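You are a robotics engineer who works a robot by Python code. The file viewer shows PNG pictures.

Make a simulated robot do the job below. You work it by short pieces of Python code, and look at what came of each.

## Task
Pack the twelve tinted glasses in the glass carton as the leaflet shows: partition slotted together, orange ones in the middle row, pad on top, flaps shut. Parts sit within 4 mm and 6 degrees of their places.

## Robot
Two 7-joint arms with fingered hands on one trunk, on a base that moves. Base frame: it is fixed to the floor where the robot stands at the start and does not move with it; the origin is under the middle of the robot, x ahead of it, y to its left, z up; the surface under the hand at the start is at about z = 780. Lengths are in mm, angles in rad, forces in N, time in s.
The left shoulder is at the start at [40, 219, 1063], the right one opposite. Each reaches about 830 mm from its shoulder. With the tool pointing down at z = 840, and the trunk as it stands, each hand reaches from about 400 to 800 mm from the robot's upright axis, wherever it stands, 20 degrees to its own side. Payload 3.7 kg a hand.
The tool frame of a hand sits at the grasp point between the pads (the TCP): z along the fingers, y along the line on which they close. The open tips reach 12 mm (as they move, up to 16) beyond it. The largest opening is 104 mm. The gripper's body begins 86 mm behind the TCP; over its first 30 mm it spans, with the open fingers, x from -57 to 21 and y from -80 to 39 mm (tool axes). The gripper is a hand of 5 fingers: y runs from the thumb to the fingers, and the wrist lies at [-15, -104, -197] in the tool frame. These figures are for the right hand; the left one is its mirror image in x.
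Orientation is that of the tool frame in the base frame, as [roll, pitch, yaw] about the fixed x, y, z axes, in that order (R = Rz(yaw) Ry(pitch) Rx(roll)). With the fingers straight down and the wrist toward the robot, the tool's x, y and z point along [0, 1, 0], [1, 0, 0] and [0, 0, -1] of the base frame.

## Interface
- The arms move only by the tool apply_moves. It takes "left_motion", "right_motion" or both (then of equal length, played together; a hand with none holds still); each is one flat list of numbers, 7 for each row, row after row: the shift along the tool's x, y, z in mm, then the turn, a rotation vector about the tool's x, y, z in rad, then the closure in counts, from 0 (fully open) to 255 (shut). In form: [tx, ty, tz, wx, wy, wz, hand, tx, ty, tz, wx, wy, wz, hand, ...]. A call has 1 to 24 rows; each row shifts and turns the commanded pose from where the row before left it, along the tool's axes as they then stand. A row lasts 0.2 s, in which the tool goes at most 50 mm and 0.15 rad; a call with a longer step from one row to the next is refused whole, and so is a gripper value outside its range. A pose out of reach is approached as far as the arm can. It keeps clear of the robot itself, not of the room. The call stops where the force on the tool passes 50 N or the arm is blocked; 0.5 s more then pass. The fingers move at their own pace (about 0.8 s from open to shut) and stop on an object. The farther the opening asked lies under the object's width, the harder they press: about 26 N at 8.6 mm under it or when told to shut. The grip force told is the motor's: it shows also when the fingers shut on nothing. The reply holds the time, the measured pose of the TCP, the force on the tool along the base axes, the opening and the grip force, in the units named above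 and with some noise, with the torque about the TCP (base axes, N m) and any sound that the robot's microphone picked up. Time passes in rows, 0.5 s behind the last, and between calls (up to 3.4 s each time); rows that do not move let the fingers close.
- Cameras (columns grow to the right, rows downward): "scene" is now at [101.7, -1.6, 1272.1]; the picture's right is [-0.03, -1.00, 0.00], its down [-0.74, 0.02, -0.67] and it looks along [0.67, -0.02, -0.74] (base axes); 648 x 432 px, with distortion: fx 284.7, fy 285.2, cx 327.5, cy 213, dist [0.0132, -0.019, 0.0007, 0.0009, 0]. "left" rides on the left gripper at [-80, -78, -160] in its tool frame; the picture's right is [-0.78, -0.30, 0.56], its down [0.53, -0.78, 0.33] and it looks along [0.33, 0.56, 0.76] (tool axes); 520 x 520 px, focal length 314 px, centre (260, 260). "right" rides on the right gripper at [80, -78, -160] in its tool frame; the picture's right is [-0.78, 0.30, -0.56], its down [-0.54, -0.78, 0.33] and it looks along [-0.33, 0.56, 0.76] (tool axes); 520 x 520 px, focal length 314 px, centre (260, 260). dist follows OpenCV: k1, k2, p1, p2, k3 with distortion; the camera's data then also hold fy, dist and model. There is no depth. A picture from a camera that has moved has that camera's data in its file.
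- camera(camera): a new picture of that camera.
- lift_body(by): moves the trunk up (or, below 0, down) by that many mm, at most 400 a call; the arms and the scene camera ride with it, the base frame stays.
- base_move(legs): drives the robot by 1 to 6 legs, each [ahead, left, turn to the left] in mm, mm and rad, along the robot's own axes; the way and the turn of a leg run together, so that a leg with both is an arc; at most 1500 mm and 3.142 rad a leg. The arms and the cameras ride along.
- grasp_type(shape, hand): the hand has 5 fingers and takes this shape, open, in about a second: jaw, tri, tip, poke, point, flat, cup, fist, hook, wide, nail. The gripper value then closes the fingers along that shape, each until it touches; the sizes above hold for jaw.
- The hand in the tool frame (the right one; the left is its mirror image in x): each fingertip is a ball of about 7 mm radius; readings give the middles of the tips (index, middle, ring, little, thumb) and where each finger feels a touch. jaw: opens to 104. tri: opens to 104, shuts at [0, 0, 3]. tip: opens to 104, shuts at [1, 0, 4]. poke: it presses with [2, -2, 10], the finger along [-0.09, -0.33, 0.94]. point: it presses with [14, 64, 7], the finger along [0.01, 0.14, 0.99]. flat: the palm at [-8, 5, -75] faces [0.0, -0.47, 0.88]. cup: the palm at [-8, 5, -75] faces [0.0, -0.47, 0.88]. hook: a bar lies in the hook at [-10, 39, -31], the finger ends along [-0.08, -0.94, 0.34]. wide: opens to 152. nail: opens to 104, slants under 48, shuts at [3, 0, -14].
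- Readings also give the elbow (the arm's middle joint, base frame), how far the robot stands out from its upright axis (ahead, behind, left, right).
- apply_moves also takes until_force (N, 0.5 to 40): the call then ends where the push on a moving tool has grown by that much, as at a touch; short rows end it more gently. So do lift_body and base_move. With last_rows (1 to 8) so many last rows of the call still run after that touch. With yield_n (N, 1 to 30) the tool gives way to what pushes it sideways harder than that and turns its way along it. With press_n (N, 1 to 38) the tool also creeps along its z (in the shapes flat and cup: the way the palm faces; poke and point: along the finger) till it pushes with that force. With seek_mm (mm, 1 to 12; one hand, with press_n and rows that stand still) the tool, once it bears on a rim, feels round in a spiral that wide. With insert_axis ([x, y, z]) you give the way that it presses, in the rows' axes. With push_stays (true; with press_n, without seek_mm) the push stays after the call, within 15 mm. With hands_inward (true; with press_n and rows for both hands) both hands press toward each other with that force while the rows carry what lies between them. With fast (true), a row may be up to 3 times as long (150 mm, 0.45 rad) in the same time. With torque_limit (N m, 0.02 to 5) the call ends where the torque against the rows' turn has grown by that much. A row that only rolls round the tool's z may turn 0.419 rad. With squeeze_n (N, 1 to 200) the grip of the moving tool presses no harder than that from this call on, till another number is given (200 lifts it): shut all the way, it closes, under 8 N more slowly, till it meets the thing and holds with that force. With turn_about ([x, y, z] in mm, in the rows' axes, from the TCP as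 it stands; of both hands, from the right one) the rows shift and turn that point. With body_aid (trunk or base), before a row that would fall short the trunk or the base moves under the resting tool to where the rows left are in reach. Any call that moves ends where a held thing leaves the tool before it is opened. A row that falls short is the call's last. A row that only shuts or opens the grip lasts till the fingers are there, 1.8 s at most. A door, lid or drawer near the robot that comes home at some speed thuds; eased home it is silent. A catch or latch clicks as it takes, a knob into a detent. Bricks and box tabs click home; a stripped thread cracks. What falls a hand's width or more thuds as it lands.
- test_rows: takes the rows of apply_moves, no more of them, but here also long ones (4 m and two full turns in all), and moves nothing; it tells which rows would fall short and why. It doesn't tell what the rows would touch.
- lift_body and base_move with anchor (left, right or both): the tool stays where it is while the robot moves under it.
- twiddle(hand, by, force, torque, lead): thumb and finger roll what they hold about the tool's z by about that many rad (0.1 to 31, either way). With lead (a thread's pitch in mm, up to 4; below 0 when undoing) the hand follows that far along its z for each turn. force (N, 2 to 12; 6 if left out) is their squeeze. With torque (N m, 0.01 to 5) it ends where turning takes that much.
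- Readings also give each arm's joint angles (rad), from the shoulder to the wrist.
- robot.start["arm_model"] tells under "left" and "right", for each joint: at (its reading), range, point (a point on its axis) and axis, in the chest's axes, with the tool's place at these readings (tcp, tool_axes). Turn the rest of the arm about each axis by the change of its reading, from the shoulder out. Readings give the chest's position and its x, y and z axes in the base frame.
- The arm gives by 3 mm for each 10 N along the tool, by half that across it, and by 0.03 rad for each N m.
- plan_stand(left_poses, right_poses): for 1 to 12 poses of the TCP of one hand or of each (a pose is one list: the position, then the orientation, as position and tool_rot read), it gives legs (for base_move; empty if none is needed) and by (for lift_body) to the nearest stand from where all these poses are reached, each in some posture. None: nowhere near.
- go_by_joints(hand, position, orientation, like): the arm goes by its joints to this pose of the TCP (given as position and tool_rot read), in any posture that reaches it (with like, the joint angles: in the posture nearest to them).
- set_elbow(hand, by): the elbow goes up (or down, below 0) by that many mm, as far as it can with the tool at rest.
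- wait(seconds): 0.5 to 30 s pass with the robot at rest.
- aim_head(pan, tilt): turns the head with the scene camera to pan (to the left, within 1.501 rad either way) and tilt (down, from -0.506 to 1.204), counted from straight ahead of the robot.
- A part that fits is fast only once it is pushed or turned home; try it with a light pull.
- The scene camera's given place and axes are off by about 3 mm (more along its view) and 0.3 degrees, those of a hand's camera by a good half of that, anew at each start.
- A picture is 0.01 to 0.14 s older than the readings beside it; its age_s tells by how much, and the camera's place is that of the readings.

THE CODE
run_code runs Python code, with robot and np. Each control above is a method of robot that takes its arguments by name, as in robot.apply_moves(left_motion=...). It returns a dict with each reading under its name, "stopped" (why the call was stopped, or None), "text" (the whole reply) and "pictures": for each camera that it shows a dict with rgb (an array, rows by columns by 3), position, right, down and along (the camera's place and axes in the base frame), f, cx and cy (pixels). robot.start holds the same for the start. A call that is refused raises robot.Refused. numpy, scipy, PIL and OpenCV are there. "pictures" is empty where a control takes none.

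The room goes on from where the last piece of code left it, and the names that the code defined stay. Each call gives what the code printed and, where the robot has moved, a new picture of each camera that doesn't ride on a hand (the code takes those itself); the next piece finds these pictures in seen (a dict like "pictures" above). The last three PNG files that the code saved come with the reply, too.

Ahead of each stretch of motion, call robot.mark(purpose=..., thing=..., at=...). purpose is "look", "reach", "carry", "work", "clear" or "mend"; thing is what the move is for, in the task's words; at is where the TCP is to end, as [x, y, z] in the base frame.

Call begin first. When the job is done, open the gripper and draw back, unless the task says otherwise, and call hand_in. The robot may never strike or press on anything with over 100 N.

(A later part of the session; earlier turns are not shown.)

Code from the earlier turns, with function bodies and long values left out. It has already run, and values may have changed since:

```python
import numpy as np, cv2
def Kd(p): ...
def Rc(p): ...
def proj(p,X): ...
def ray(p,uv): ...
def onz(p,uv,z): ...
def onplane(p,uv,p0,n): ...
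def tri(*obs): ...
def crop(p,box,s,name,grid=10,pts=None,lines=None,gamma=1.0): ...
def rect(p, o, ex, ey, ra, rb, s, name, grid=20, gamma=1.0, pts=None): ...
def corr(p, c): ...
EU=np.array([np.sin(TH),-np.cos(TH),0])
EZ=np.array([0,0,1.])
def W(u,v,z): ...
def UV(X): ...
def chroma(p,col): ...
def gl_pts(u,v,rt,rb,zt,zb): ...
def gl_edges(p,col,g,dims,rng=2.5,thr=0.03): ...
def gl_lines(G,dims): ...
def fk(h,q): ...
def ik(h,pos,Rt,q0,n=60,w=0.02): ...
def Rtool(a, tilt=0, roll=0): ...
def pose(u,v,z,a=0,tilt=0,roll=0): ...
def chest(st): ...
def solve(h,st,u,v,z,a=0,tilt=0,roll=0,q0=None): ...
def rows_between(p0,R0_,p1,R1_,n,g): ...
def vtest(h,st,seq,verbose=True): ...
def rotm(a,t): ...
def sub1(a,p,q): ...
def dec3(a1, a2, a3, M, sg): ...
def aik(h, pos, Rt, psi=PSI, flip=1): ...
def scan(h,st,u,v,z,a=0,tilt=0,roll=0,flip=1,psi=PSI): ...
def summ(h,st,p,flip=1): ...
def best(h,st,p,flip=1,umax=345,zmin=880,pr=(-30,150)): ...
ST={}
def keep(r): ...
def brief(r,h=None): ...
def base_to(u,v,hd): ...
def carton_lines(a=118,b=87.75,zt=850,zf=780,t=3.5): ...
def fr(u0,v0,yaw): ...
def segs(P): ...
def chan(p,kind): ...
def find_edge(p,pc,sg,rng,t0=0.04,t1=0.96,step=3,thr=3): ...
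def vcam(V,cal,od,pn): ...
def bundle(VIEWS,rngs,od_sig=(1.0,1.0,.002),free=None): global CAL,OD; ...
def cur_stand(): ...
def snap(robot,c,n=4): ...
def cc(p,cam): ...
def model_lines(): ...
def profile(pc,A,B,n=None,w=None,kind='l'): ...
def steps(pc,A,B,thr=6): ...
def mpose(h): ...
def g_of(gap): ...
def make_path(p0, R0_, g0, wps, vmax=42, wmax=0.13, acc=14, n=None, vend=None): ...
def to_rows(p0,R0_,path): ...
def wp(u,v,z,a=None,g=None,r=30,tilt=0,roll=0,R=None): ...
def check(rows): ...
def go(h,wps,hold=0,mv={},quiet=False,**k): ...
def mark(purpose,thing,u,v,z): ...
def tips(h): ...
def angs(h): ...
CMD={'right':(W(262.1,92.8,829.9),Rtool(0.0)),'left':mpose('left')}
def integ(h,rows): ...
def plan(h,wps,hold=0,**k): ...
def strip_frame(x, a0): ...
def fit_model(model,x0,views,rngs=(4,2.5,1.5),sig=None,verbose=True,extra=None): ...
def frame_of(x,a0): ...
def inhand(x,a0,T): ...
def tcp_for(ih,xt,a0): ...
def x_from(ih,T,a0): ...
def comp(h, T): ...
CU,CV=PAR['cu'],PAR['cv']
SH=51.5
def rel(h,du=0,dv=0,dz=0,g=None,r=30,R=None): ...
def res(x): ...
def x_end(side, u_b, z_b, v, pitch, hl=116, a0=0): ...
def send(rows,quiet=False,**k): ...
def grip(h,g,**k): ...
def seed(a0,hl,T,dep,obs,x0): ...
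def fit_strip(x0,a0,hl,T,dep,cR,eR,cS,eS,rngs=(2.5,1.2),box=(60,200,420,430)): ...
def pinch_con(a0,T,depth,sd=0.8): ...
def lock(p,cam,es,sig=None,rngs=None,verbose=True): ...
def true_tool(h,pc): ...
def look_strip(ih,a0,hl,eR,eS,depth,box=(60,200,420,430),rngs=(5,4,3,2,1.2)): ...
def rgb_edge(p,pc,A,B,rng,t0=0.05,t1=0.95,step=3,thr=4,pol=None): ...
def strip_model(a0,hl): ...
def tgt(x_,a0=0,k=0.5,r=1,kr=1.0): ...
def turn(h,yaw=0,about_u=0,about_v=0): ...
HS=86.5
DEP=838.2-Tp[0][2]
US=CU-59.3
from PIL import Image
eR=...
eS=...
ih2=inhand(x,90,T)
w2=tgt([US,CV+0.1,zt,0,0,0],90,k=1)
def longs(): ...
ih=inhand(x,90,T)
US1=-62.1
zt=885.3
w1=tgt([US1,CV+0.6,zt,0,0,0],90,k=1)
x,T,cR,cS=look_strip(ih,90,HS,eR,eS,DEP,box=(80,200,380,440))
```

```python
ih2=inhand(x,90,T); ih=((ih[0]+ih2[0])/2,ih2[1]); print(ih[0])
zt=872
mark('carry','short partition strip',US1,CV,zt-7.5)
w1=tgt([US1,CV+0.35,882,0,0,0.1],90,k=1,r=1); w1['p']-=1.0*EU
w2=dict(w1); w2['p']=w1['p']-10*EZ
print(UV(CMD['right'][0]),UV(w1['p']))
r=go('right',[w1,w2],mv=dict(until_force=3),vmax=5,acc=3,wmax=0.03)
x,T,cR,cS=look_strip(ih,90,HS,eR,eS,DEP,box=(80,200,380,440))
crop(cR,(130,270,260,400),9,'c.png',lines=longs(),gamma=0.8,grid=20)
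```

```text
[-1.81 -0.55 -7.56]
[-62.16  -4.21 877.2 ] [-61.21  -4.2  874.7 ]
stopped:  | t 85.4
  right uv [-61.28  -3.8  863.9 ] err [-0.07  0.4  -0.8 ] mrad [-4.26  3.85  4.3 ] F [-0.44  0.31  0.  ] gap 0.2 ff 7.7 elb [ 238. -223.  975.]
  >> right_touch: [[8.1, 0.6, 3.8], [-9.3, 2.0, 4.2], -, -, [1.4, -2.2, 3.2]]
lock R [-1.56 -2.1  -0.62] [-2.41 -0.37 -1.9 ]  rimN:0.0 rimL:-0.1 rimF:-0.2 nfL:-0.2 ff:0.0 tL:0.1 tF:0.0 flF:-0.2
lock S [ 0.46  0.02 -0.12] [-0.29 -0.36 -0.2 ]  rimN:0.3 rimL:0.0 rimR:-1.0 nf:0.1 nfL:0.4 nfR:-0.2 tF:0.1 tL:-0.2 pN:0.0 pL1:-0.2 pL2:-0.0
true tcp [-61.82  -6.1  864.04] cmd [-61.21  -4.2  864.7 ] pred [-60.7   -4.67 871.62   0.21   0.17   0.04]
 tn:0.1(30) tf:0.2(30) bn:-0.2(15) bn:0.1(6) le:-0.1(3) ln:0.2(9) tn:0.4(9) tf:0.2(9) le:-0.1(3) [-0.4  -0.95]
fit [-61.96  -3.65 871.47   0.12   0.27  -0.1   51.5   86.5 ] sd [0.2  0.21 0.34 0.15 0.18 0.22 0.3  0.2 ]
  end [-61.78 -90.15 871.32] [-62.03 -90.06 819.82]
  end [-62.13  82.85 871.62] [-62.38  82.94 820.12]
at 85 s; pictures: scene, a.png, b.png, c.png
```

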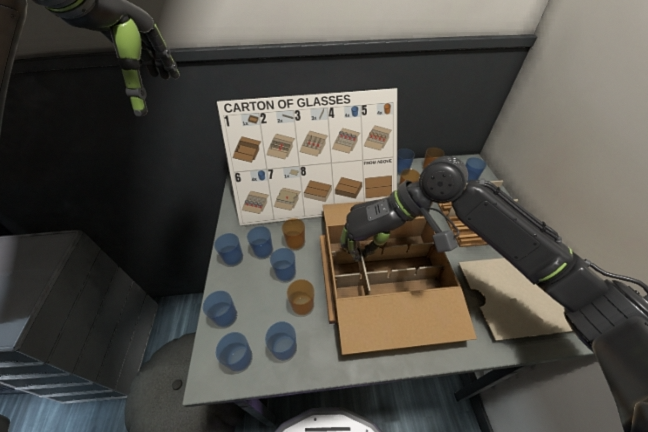

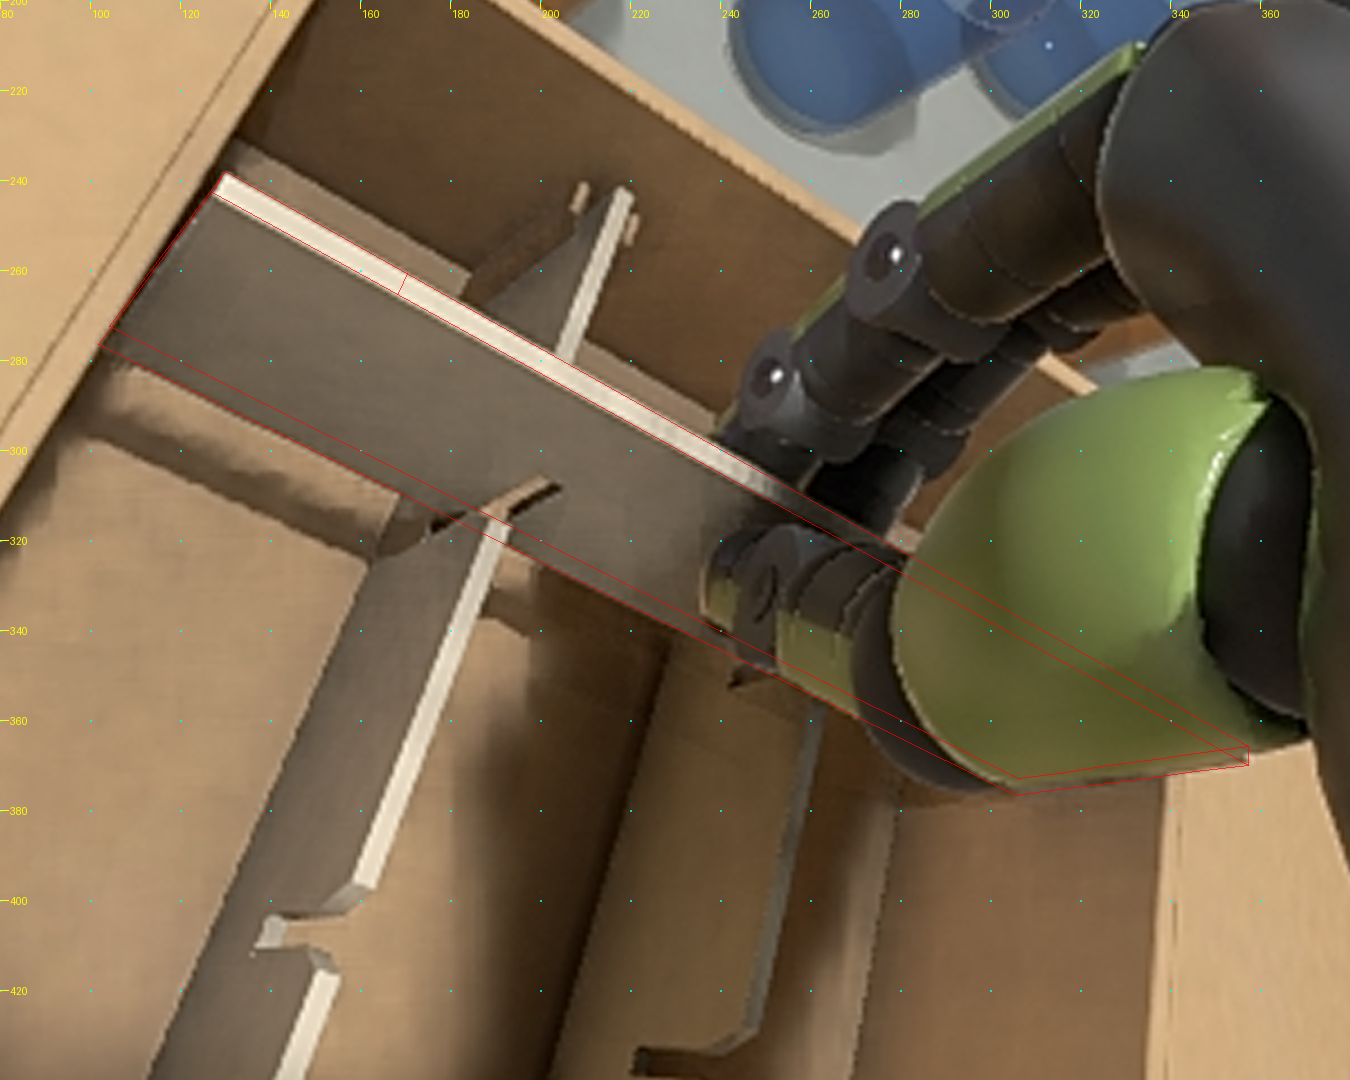

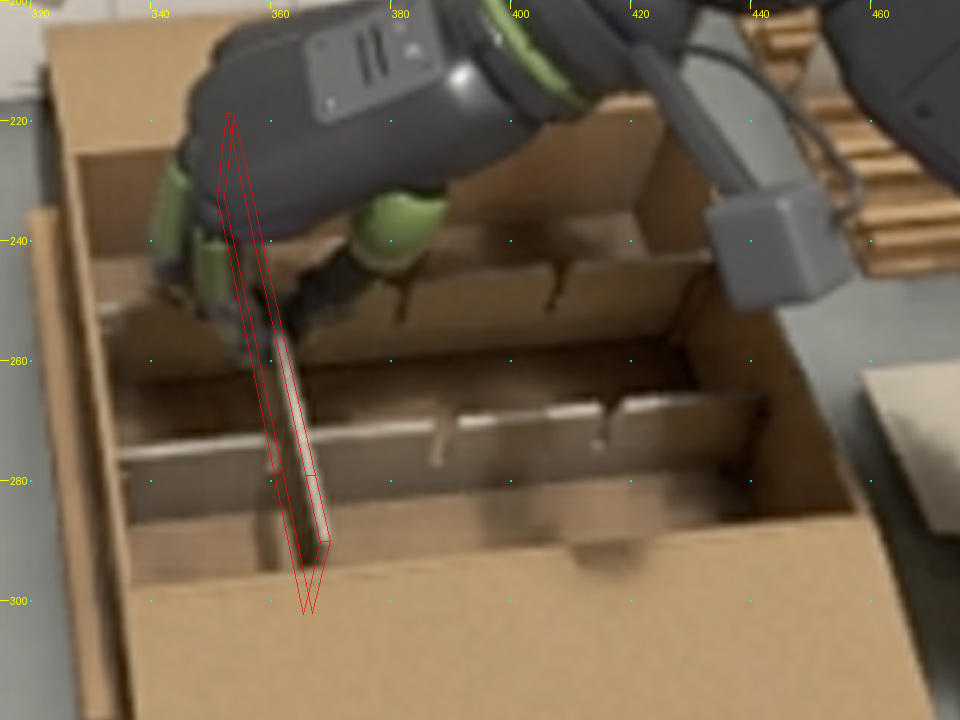

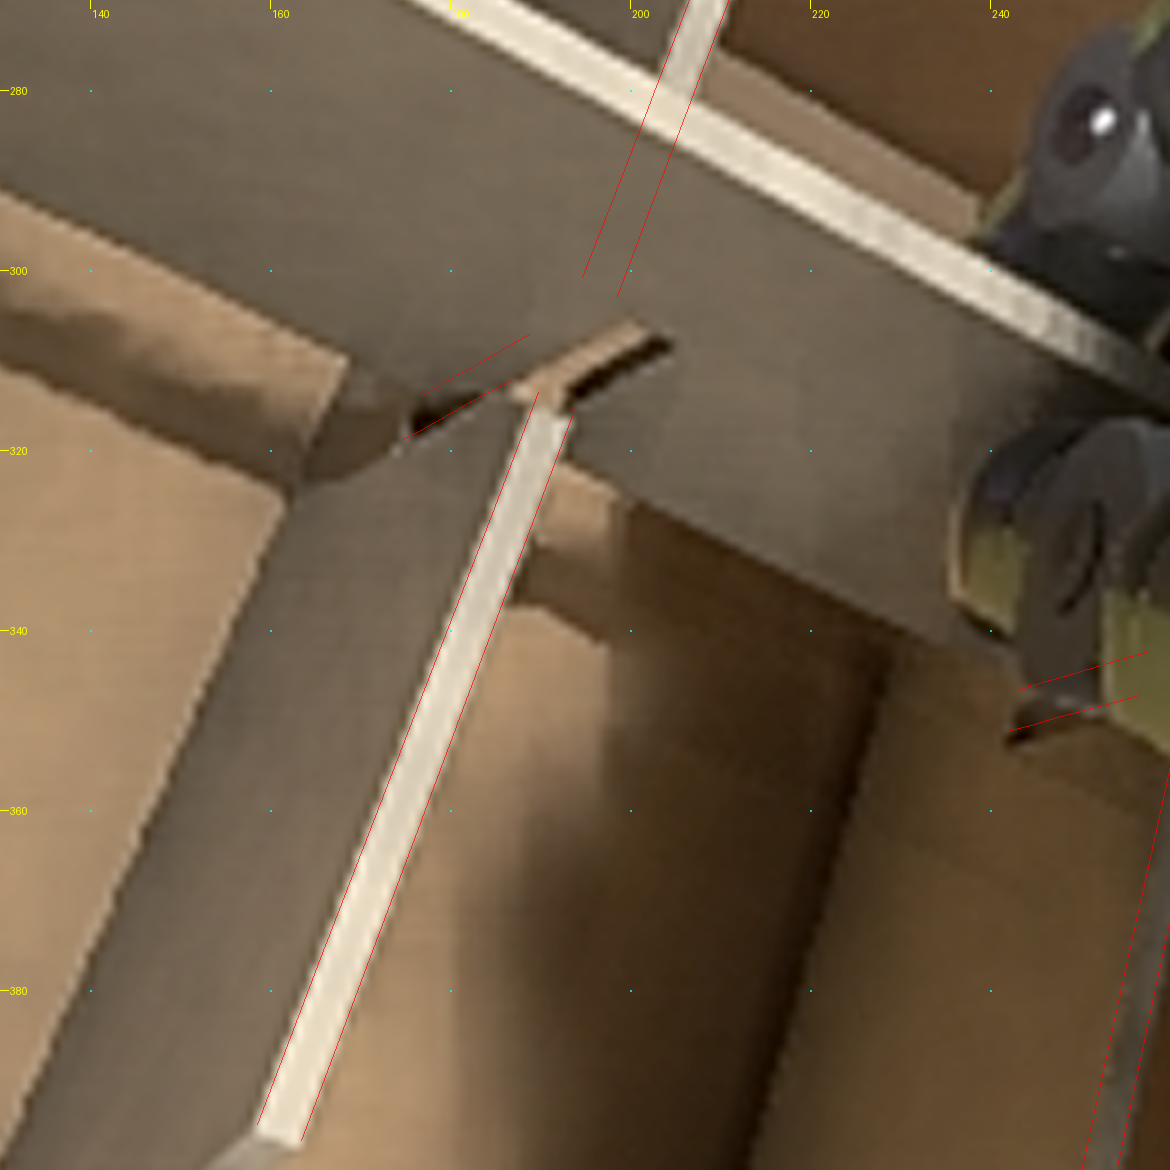

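```python
ih=inhand(x,90,T)
mark('carry','short partition strip',US1,CV,827)
r=go('right',[rel('right',dz=-36.5)],mv=dict(until_force=3),vmax=5,acc=4,vend=2.5)
eR2=(eR[0],'tn:0.15:0.45 tf:0.15:0.45 bn:0.2:0.27 bn:0.42:0.5')
Rr=snap(robot,'right',3); Ss=snap(robot,'scene',3)
cR=lock(Rr,'R',eR[0]); cS=lock(Ss,'S',eS[0]); T=true_tool('right',cR); x0=x_from(ih,T,90); print(x0)
D=strip_model(90,HS)(x0)
crop(cR,(80,200,380,440),4.5,'a.png',lines=[v[:2] for v in D.values()],gamma=0.8,grid=20)
crop(cS,(315,200,475,320),6,'b.png',lines=[v[:2] for v in D.values()],gamma=0.8,grid=20)
```

```text
stopped:  | t 87.5
  right uv [-62.89  -5.78 827.5 ] err [-1.68 -1.58 -0.7 ] mrad [-4.51 -0.13  4.13] F [ 0.25 -0.68  0.2 ] gap 0.2 ff 7.7 elb [ 233. -233.  963.]
  >> right_touch: [[9.4, -0.1, 3.2], [-9.5, 2.5, 4.0], -, -, [0.3, -1.9, 3.7]]
lock R [-0.66 -2.14 -1.1 ] [-2.47 -3.38 -0.09]  rimN:-0.1 rimL:0.0 rimF:-0.5 nfL:-0.3 ff:-0.1 tL:0.1 tF:-0.1 flF:-0.3
lock S [ 0.21 -0.19 -0.12] [-0.1  -0.21  0.03]  rimN:0.1 rimL:0.0 rimR:-0.2 nf:0.3 nfL:0.2 nfR:-0.0 tF:-0.1 tL:-0.1 pN:-0.1 pL1:-0.0 pL2:-0.0
[-63.4   -5.62 835.58   0.09  -0.     0.11]
at 87 s; pictures: scene, a.png, b.png
```

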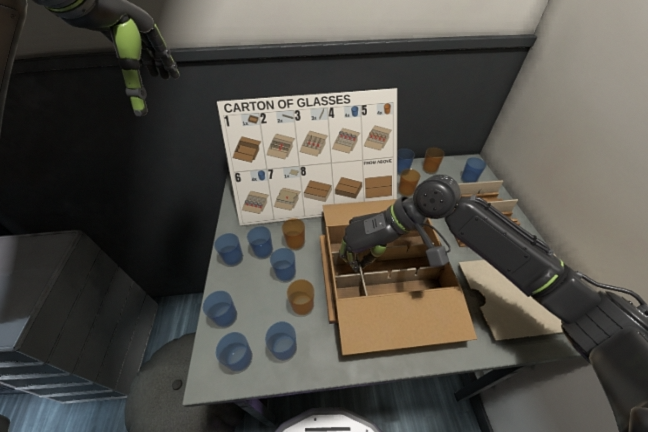

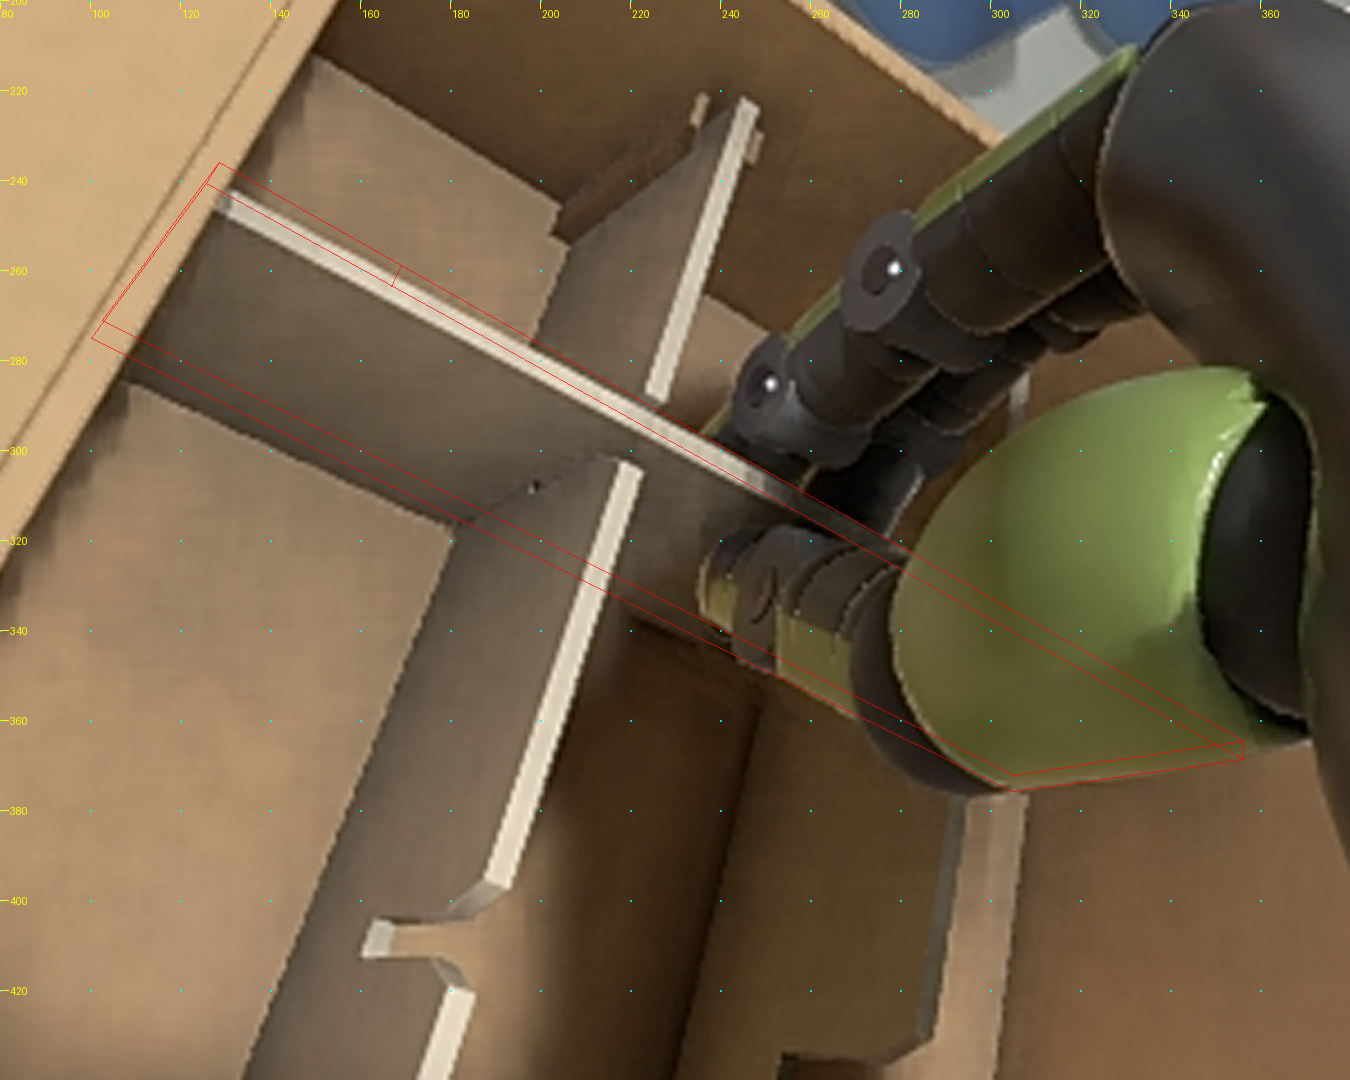

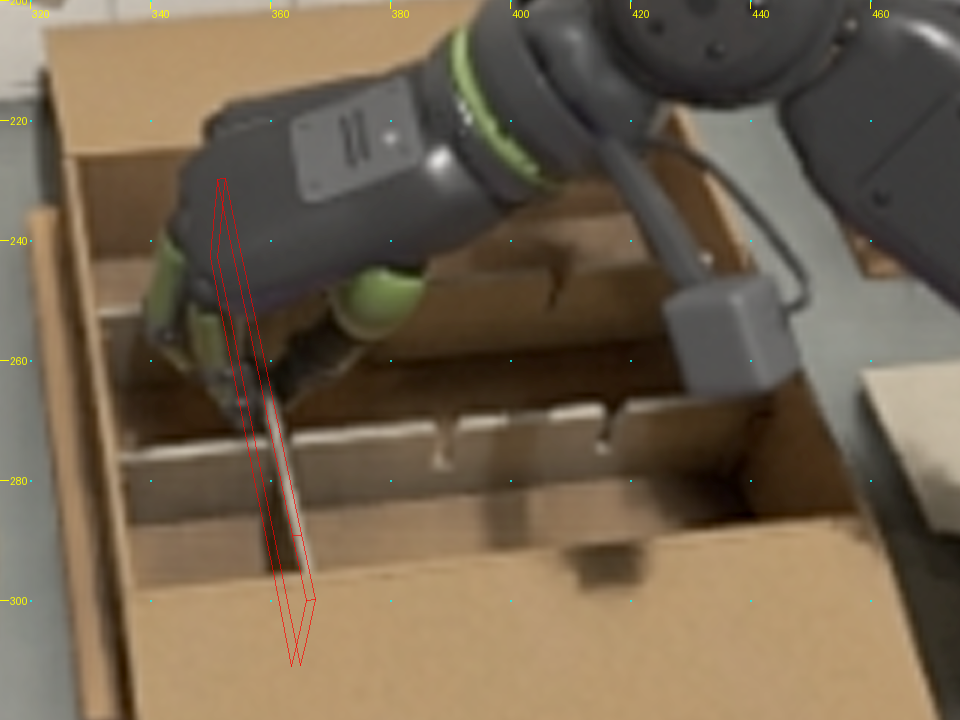

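```python
x=fit_strip(x0,90,HS,T,DEP,cR,'tn:0.08:0.45 tf:0.08:0.45 bn:0.08:0.27',cS,'tn:0.15:0.4 tf:0.15:0.4',(5,4,3,2,1.2),(80,200,380,440))
```

```text
tn:0.1(30) tf:0.1(30) bn:-0.0(14) tn:0.2(6) tf:0.3(6) [-0.26 -0.29]
fit [-63.53  -5.62 835.04   1.2   -0.71  -0.46  51.51  86.5 ] sd [0.34 5.   0.58 0.48 0.2  0.88 0.3  0.2 ]
  end [-61.71 -92.1  834.34] [-61.08 -91.67 782.83]
  end [-65.34  80.85 835.74] [-64.71  81.28 784.23]
at 87 s; pictures: a.png, b.png
```

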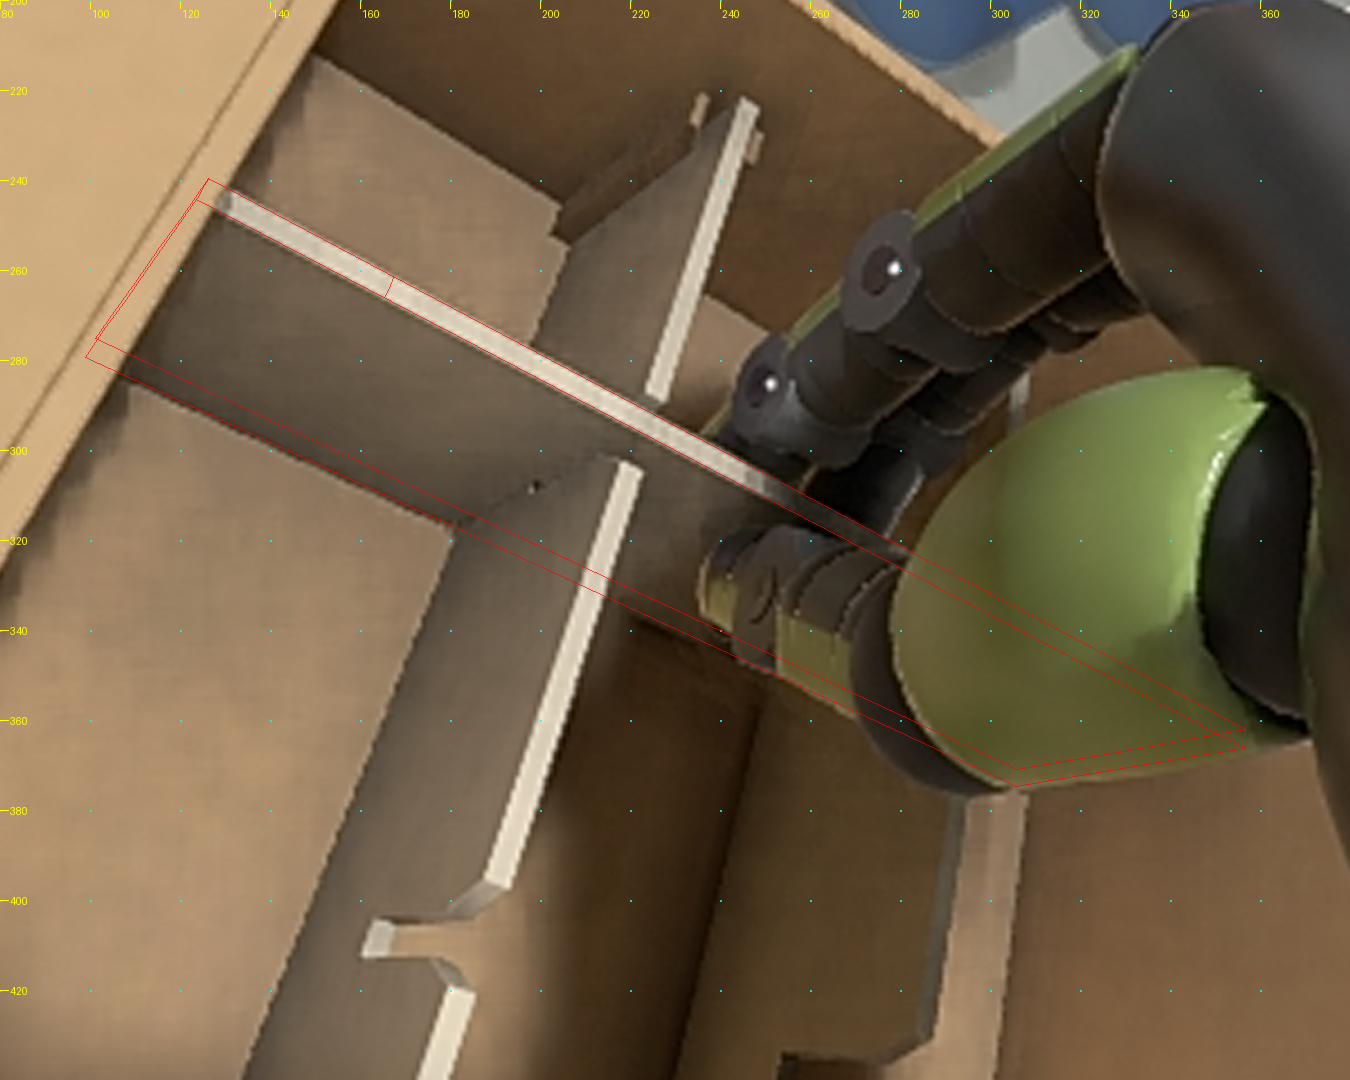

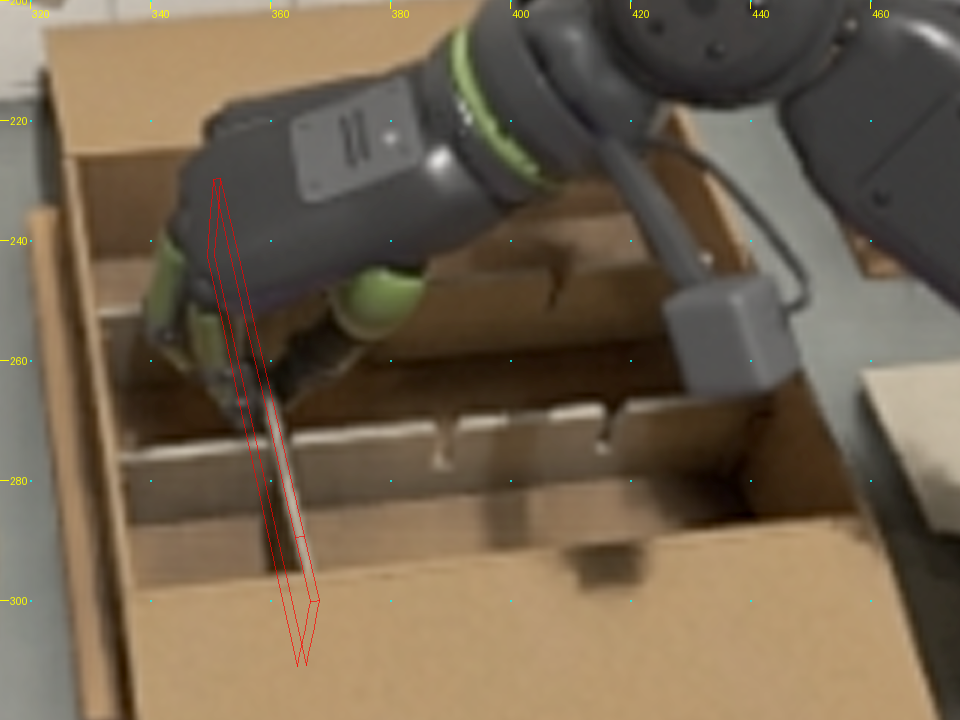

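```python
st=cur_stand(); print(st, ST['right_joints'] if 'right_joints' in ST else [k for k in ST])
for p in [(282,130,831,0),(282,130,900,0),(282,203,831,0),(282,203,900,0),(CU,CV,828,90),(CU,CV,906,78),(CU+59.3,CV,828,90),(CU+59.3,CV,906,78),(CU+59.3,CV,828,-90),(140,60,920,45)]:
    print(p,summ('right',st,p,flip=-1))
```

```text
(np.float64(-175.69578370490197), np.float64(-430.6844803197815), np.float64(-5.020224632063816), np.float64(89.80000000000018)) ['stopped', 'text', 'clock', 'left_position', 'left_tool_rot', 'left_ft_force', 'left_torque', 'left_finger_gap', 'left_finger_force', 'left_shape', 'left_fingertips', 'left_joint angles', 'left_elbow', 'right_position', 'right_tool_rot', 'right_ft_force', 'right_torque', 'right_finger_gap', 'right_finger_force', 'right_shape', 'right_fingertips', 'right_joint angles', 'right_elbow', 'trunk travel left (down, up)', 'robot x, y, heading', 'stands out', 'chest position', 'chest axes', 'head pan, tilt', 'arm_model', "right joints allow a turn about the tool's z of", 'left_mean force', 'right_mean force', 'right_touch', 'stopped in row 8 (right hand)', 'stopped in row 4 (right hand)', 'stopped in row 11 (right hand)']
(282, 130, 831, 0) psi -30..129 best 87 m1.22j4 elb u 92..321 z 928..1186
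(282, 130, 900, 0) psi -30..126 best 87 m1.12j6 elb u 97..328 z 952..1223
(282, 203, 831, 0) psi -30..138 best 6 m0.74j4 elb u 126..264 z 993..1157
(282, 203, 900, 0) psi -30..135 best 45 m0.84j4 elb u 124..277 z 1013..1201
(np.float64(-3.633904626382267), np.float64(-3.7669002029519216), 828, 90) psi 15..132 best 78 m0.86j4 elb u 122..284 z 889..1218
(np.float64(-3.633904626382267), np.float64(-3.7669002029519216), 906, 78) psi 21..129 best 66 m0.69j4 elb u 154..303 z 914..1268
(np.float64(55.66609537361773), np.float64(-3.7669002029519216), 828, 90) psi 21..129 best 87 m0.90j6 elb u 164..305 z 901..1207
(np.float64(55.66609537361773), np.float64(-3.7669002029519216), 906, 78) psi 24..123 best 75 m0.74j4 elb u 189..323 z 923..1246
(np.float64(55.66609537361773), np.float64(-3.7669002029519216), 828, -90) psi 93..141 best 105 m0.19j7 elb u 118..208 z 1094..1247
(140, 60, 920, 45) psi 6..120 best 75 m0.87j4 elb u 156..334 z 926..1237
at 87 s; pictures: none, as the robot has not moved
```

```python
mark('clear','short partition strip',US1,CV,880)
r=grip('right',g_of(14))
mark('reach','short partition strip',282.2,130,862)
r=go('right',[rel('right',dz=70,r=30),wp(120,50,925,a=45,r=80),wp(282.2,130,895,a=0,r=25),wp(282.2,130,862,a=0)])
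Rr=snap(robot,'right',3); Ss=snap(robot,'scene',3)
Image.fromarray(Rr['rgb']).resize((1040,1040),Image.LANCZOS).save('a.png')
crop(cc(Ss,'S'),(300,150,560,330),5,'b.png',gamma=0.8,grid=20,lines=longs())
```

```text
stopped:  | t 88.8
  right uv [-62.98  -5.76 827.8 ] err [-1.77 -1.56 -0.4 ] mrad [-2.26  3.73  3.3 ] F [ 0.49 -0.94 -0.5 ] gap 13.1 ff 0.0 elb [ 233. -233.  963.]
  >> left_mean force: [0.14, -0.06, -0.2] | right_mean force: [0.08, -0.15, -0.36]
stopped:  | t 92.5
  right uv [282.5  129.33 860.6 ] err [ 0.3  -0.67 -1.4 ] mrad [-2.59 -0.    1.58] F [-0.1   0.02 -0.7 ] gap 13.0 ff 0.0 elb [ 301. -269. 1021.]
at 93 s; pictures: scene, a.png, b.png
```

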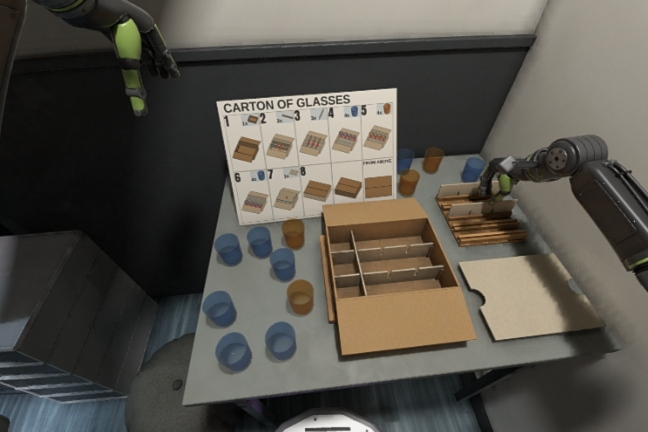

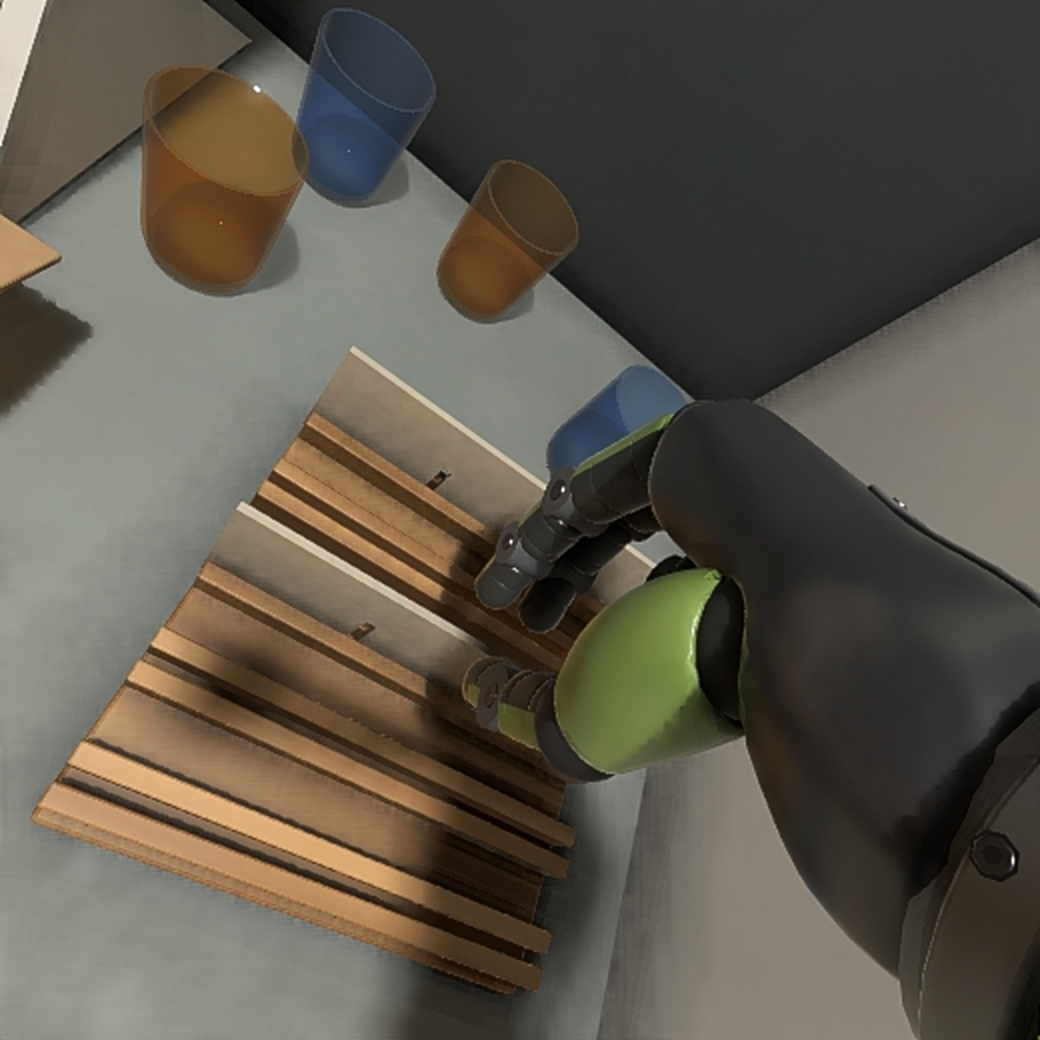

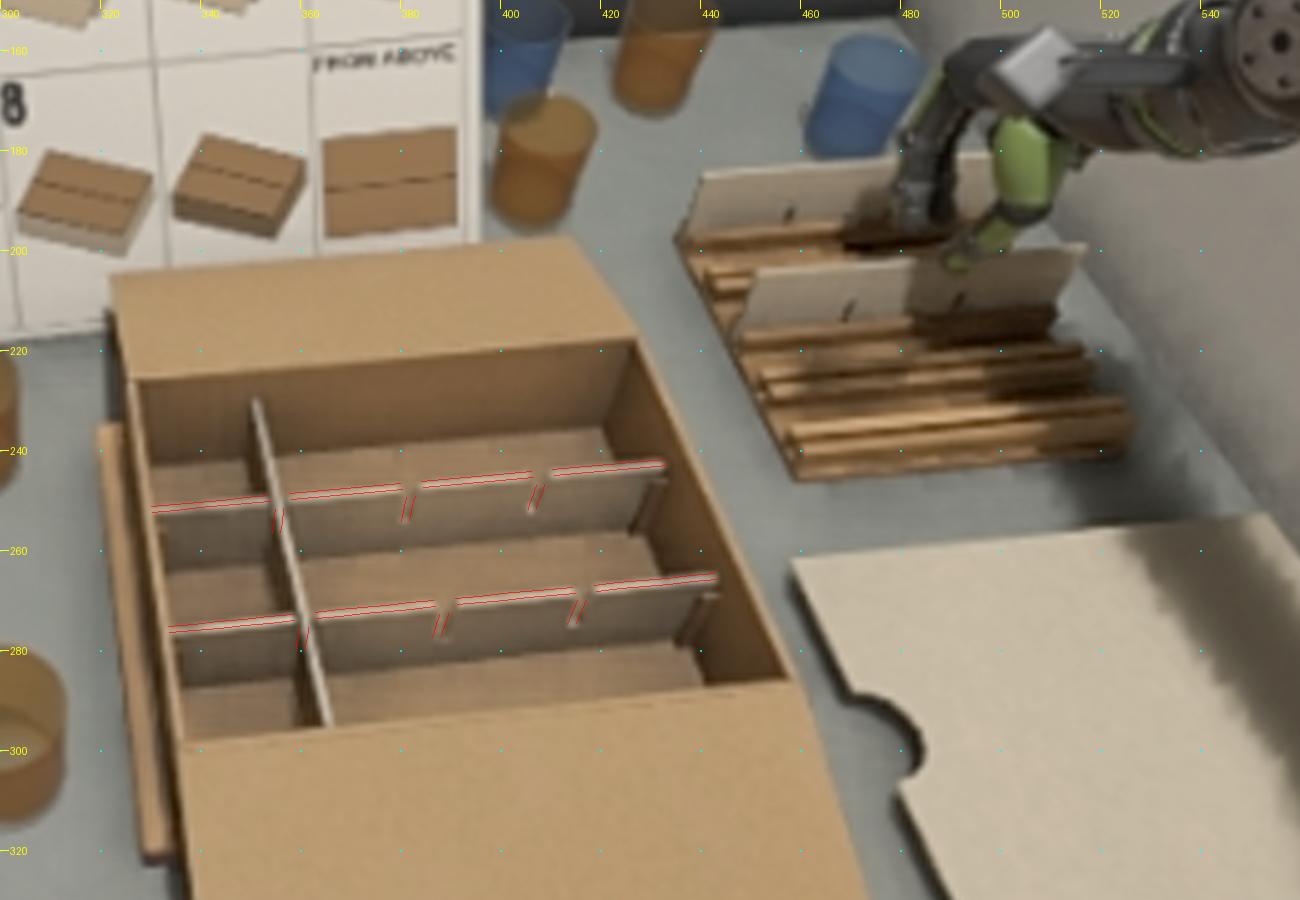

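```python
VG=[(Rr,'R'),(Ss,'S')]
cS=lock(Ss,'S','tF:0.02:0.9 tL:0.02:0.7 pN:0.05:0.9 pL1 pL2 pF:0.05:0.6 tB:0.05:0.8')
cS2=lock(Ss,'S','rimN rimF rimL:0.05:0.9 rimR:0.05:0.9 nf nfL nfR ff ffR tF:0.02:0.9 tL:0.02:0.7 pN:0.05:0.6 pL1 pL2')
cR=cc(Rr,'R')
m=strip_model(0,HS)
x0=np.array([282.2,131.5,838.2,0,-5,0,SH,HS])
xs=fit_model(m,x0,[(cR,cR,'tn:0.02:0.4 tf:0.02:0.4 le:0.3:0.7 ln:0.1:0.5'),(cS,cS,'tf:0.03:0.4 tf:0.8:0.97 ln:0.1:0.5')],rngs=(4,2.5,1.5),sig=[4,4,0.7,0.5,4,0.2,0.1,0.1])
D=m(xs); crop(cR,(80,160,340,400),5,'a.png',lines=[v[:2] for v in D.values()],gamma=0.8,grid=20,pts=[W(*t) for t in tips('right')])
crop(cS,(420,160,540,250),10,'b.png',lines=[v[:2] for v in D.values()],gamma=0.8,grid=20,pts=[W(*t) for t in tips('right')])
print(tips('right'))
```

```text
lock S [-0.04  0.07 -0.18] [-0.12 -0.07  0.05]  tF:0.0 tL:-0.0 pN:-0.1 pL1:-0.1 pL2:0.1 pF:0.1 tB:-0.0
lock S [ 0.23 -0.09 -0.5 ] [0.7  0.18 0.96]  rimN:0.2 rimF:0.0 rimL:0.1 rimR:0.1 nf:0.3 nfL:0.3 nfR:-0.1 ff:-0.3 ffR:-0.1 tF:-0.2 tL:-0.0 pN:-0.2 pL1:-0.3 pL2:-0.2
 tn:0.2(30) tf:0.2(30) le:0.0(3) tf:-0.1(8) ln:-0.2(3) 
fit [282.72 131.72 838.65   0.07  -4.63   0.03  51.5   86.5 ] sd [0.13 0.31 0.55 0.19 2.08 0.19 0.1  0.1 ]
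[[272.97 142.8  856.57]
 [291.27 144.03 856.86]
 [307.51 122.01 916.42]
 [318.51 120.94 921.72]
 [282.32 114.12 857.74]]
at 93 s; pictures: a.png, b.png
```

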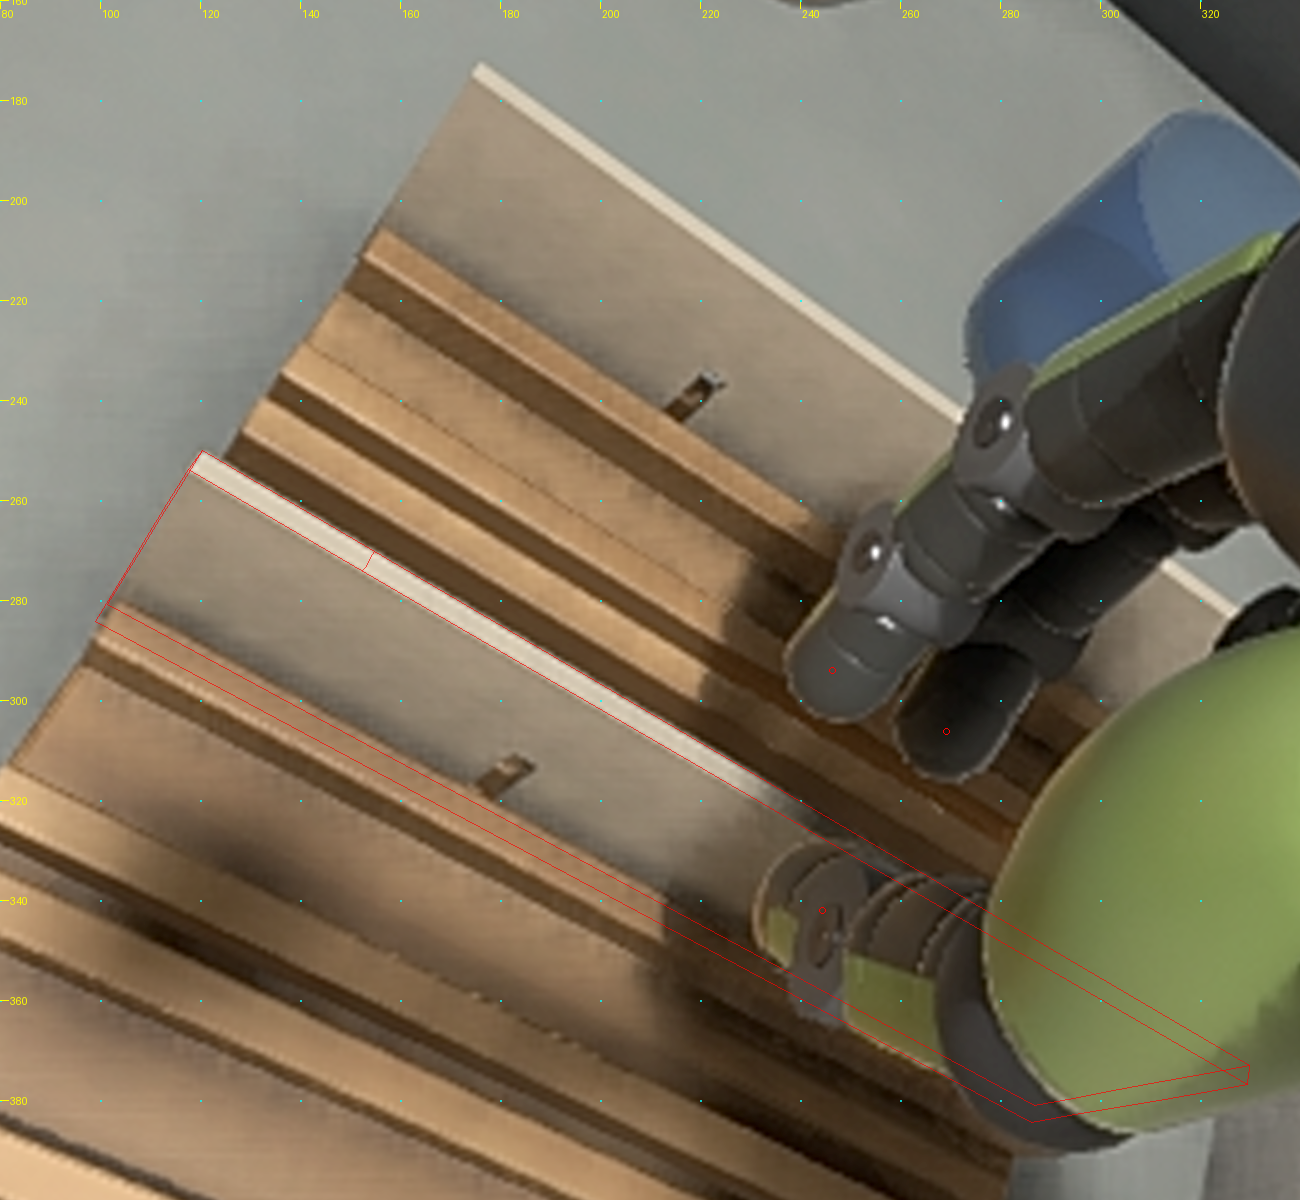

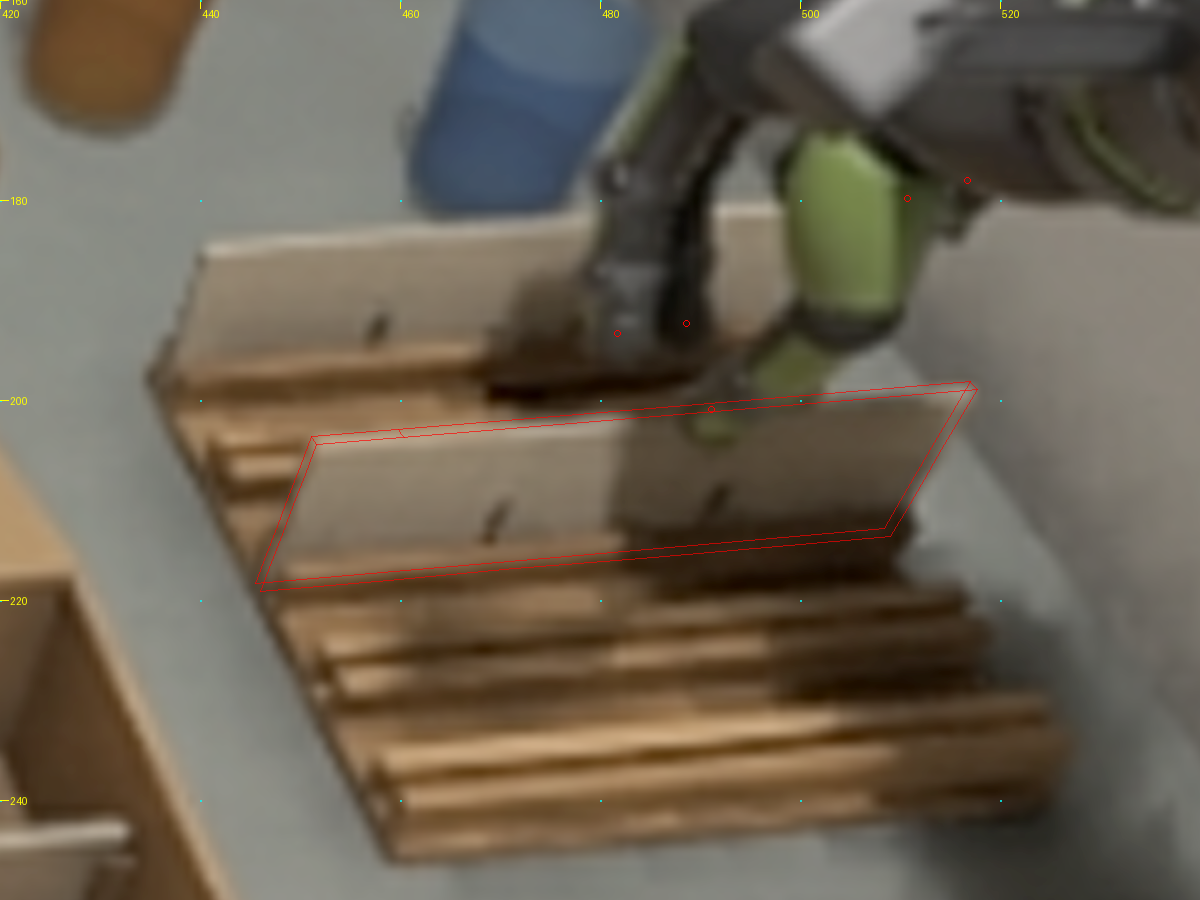

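```python
mark('reach','short partition strip',282.5,131.7,832)
r=go('right',[wp(282.4,132,848,a=0,r=5),wp(282.4,132,832.3,a=0)],mv=dict(until_force=3),vmax=14,acc=8)
print(tips('right'))
r=grip('right',255,squeeze_n=8)
print(tips('right'))
Rr=snap(robot,'right',3); Ss=snap(robot,'scene',3); cR=cc(Rr,'R'); cS=cc(Ss,'S')
xs=fit_model(m,xs,[(cR,cR,'tn:0.02:0.4 tf:0.02:0.4 le:0.3:0.7 ln:0.1:0.5'),(cS,cS,'tf:0.03:0.3 tf:0.8:0.97 ln:0.1:0.5')],rngs=(5,4,2.5,1.5),sig=[4,4,0.7,2,4,0.2,0.1,0.1])
D=m(xs); crop(cR,(80,160,340,400),5,'a.png',lines=[v[:2] for v in D.values()],gamma=0.8,grid=20,pts=[W(*t) for t in tips('right')])
```

```text
stopped:  | t 94.7
  right uv [280.6  132.56 831.2 ] err [-1.8   0.56 -1.1 ] mrad [-2.59 -0.    3.58] F [-0.25  0.26 -0.9 ] gap 13.0 ff 0.2 elb [ 299. -267. 1010.]
[[271.05 146.01 827.17]
 [289.35 147.28 827.46]
 [305.62 125.29 887.02]
 [316.63 124.25 892.32]
 [280.45 117.35 828.34]]
stopped:  | t 96.0
  right uv [280.36 132.41 831.2 ] err [-2.04  0.41 -1.1 ] mrad [-2.59 -0.    1.58] F [-0.39  0.09 -0.8 ] gap 0.0 ff 8.3 elb [ 299. -267. 1010.]
  >> left_mean force: [-0.33, -0.08, 0.13] | right_mean force: [-0.56, 0.17, 0.24] | right_touch: [[8.1, 0.9, 3.4], [-8.9, 0.9, 2.9], -, -, [-0.2, -1.5, 3.6]]
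[[272.75 138.39 826.08]
 [288.65 137.91 827.09]
 [305.77 126.01 891.12]
 [316.87 125.24 896.82]
 [279.47 124.   828.22]]
 tn:0.1(30) tf:0.1(30) le:0.0(3) tf:0.1(5) ln:-0.4(3) 
fit [282.53 132.63 839.5    0.05  -5.58   0.11  51.5   86.5 ] sd [0.12 0.33 0.55 0.19 1.96 0.2  0.1  0.1 ]
at 96 s; pictures: scene, a.png
```

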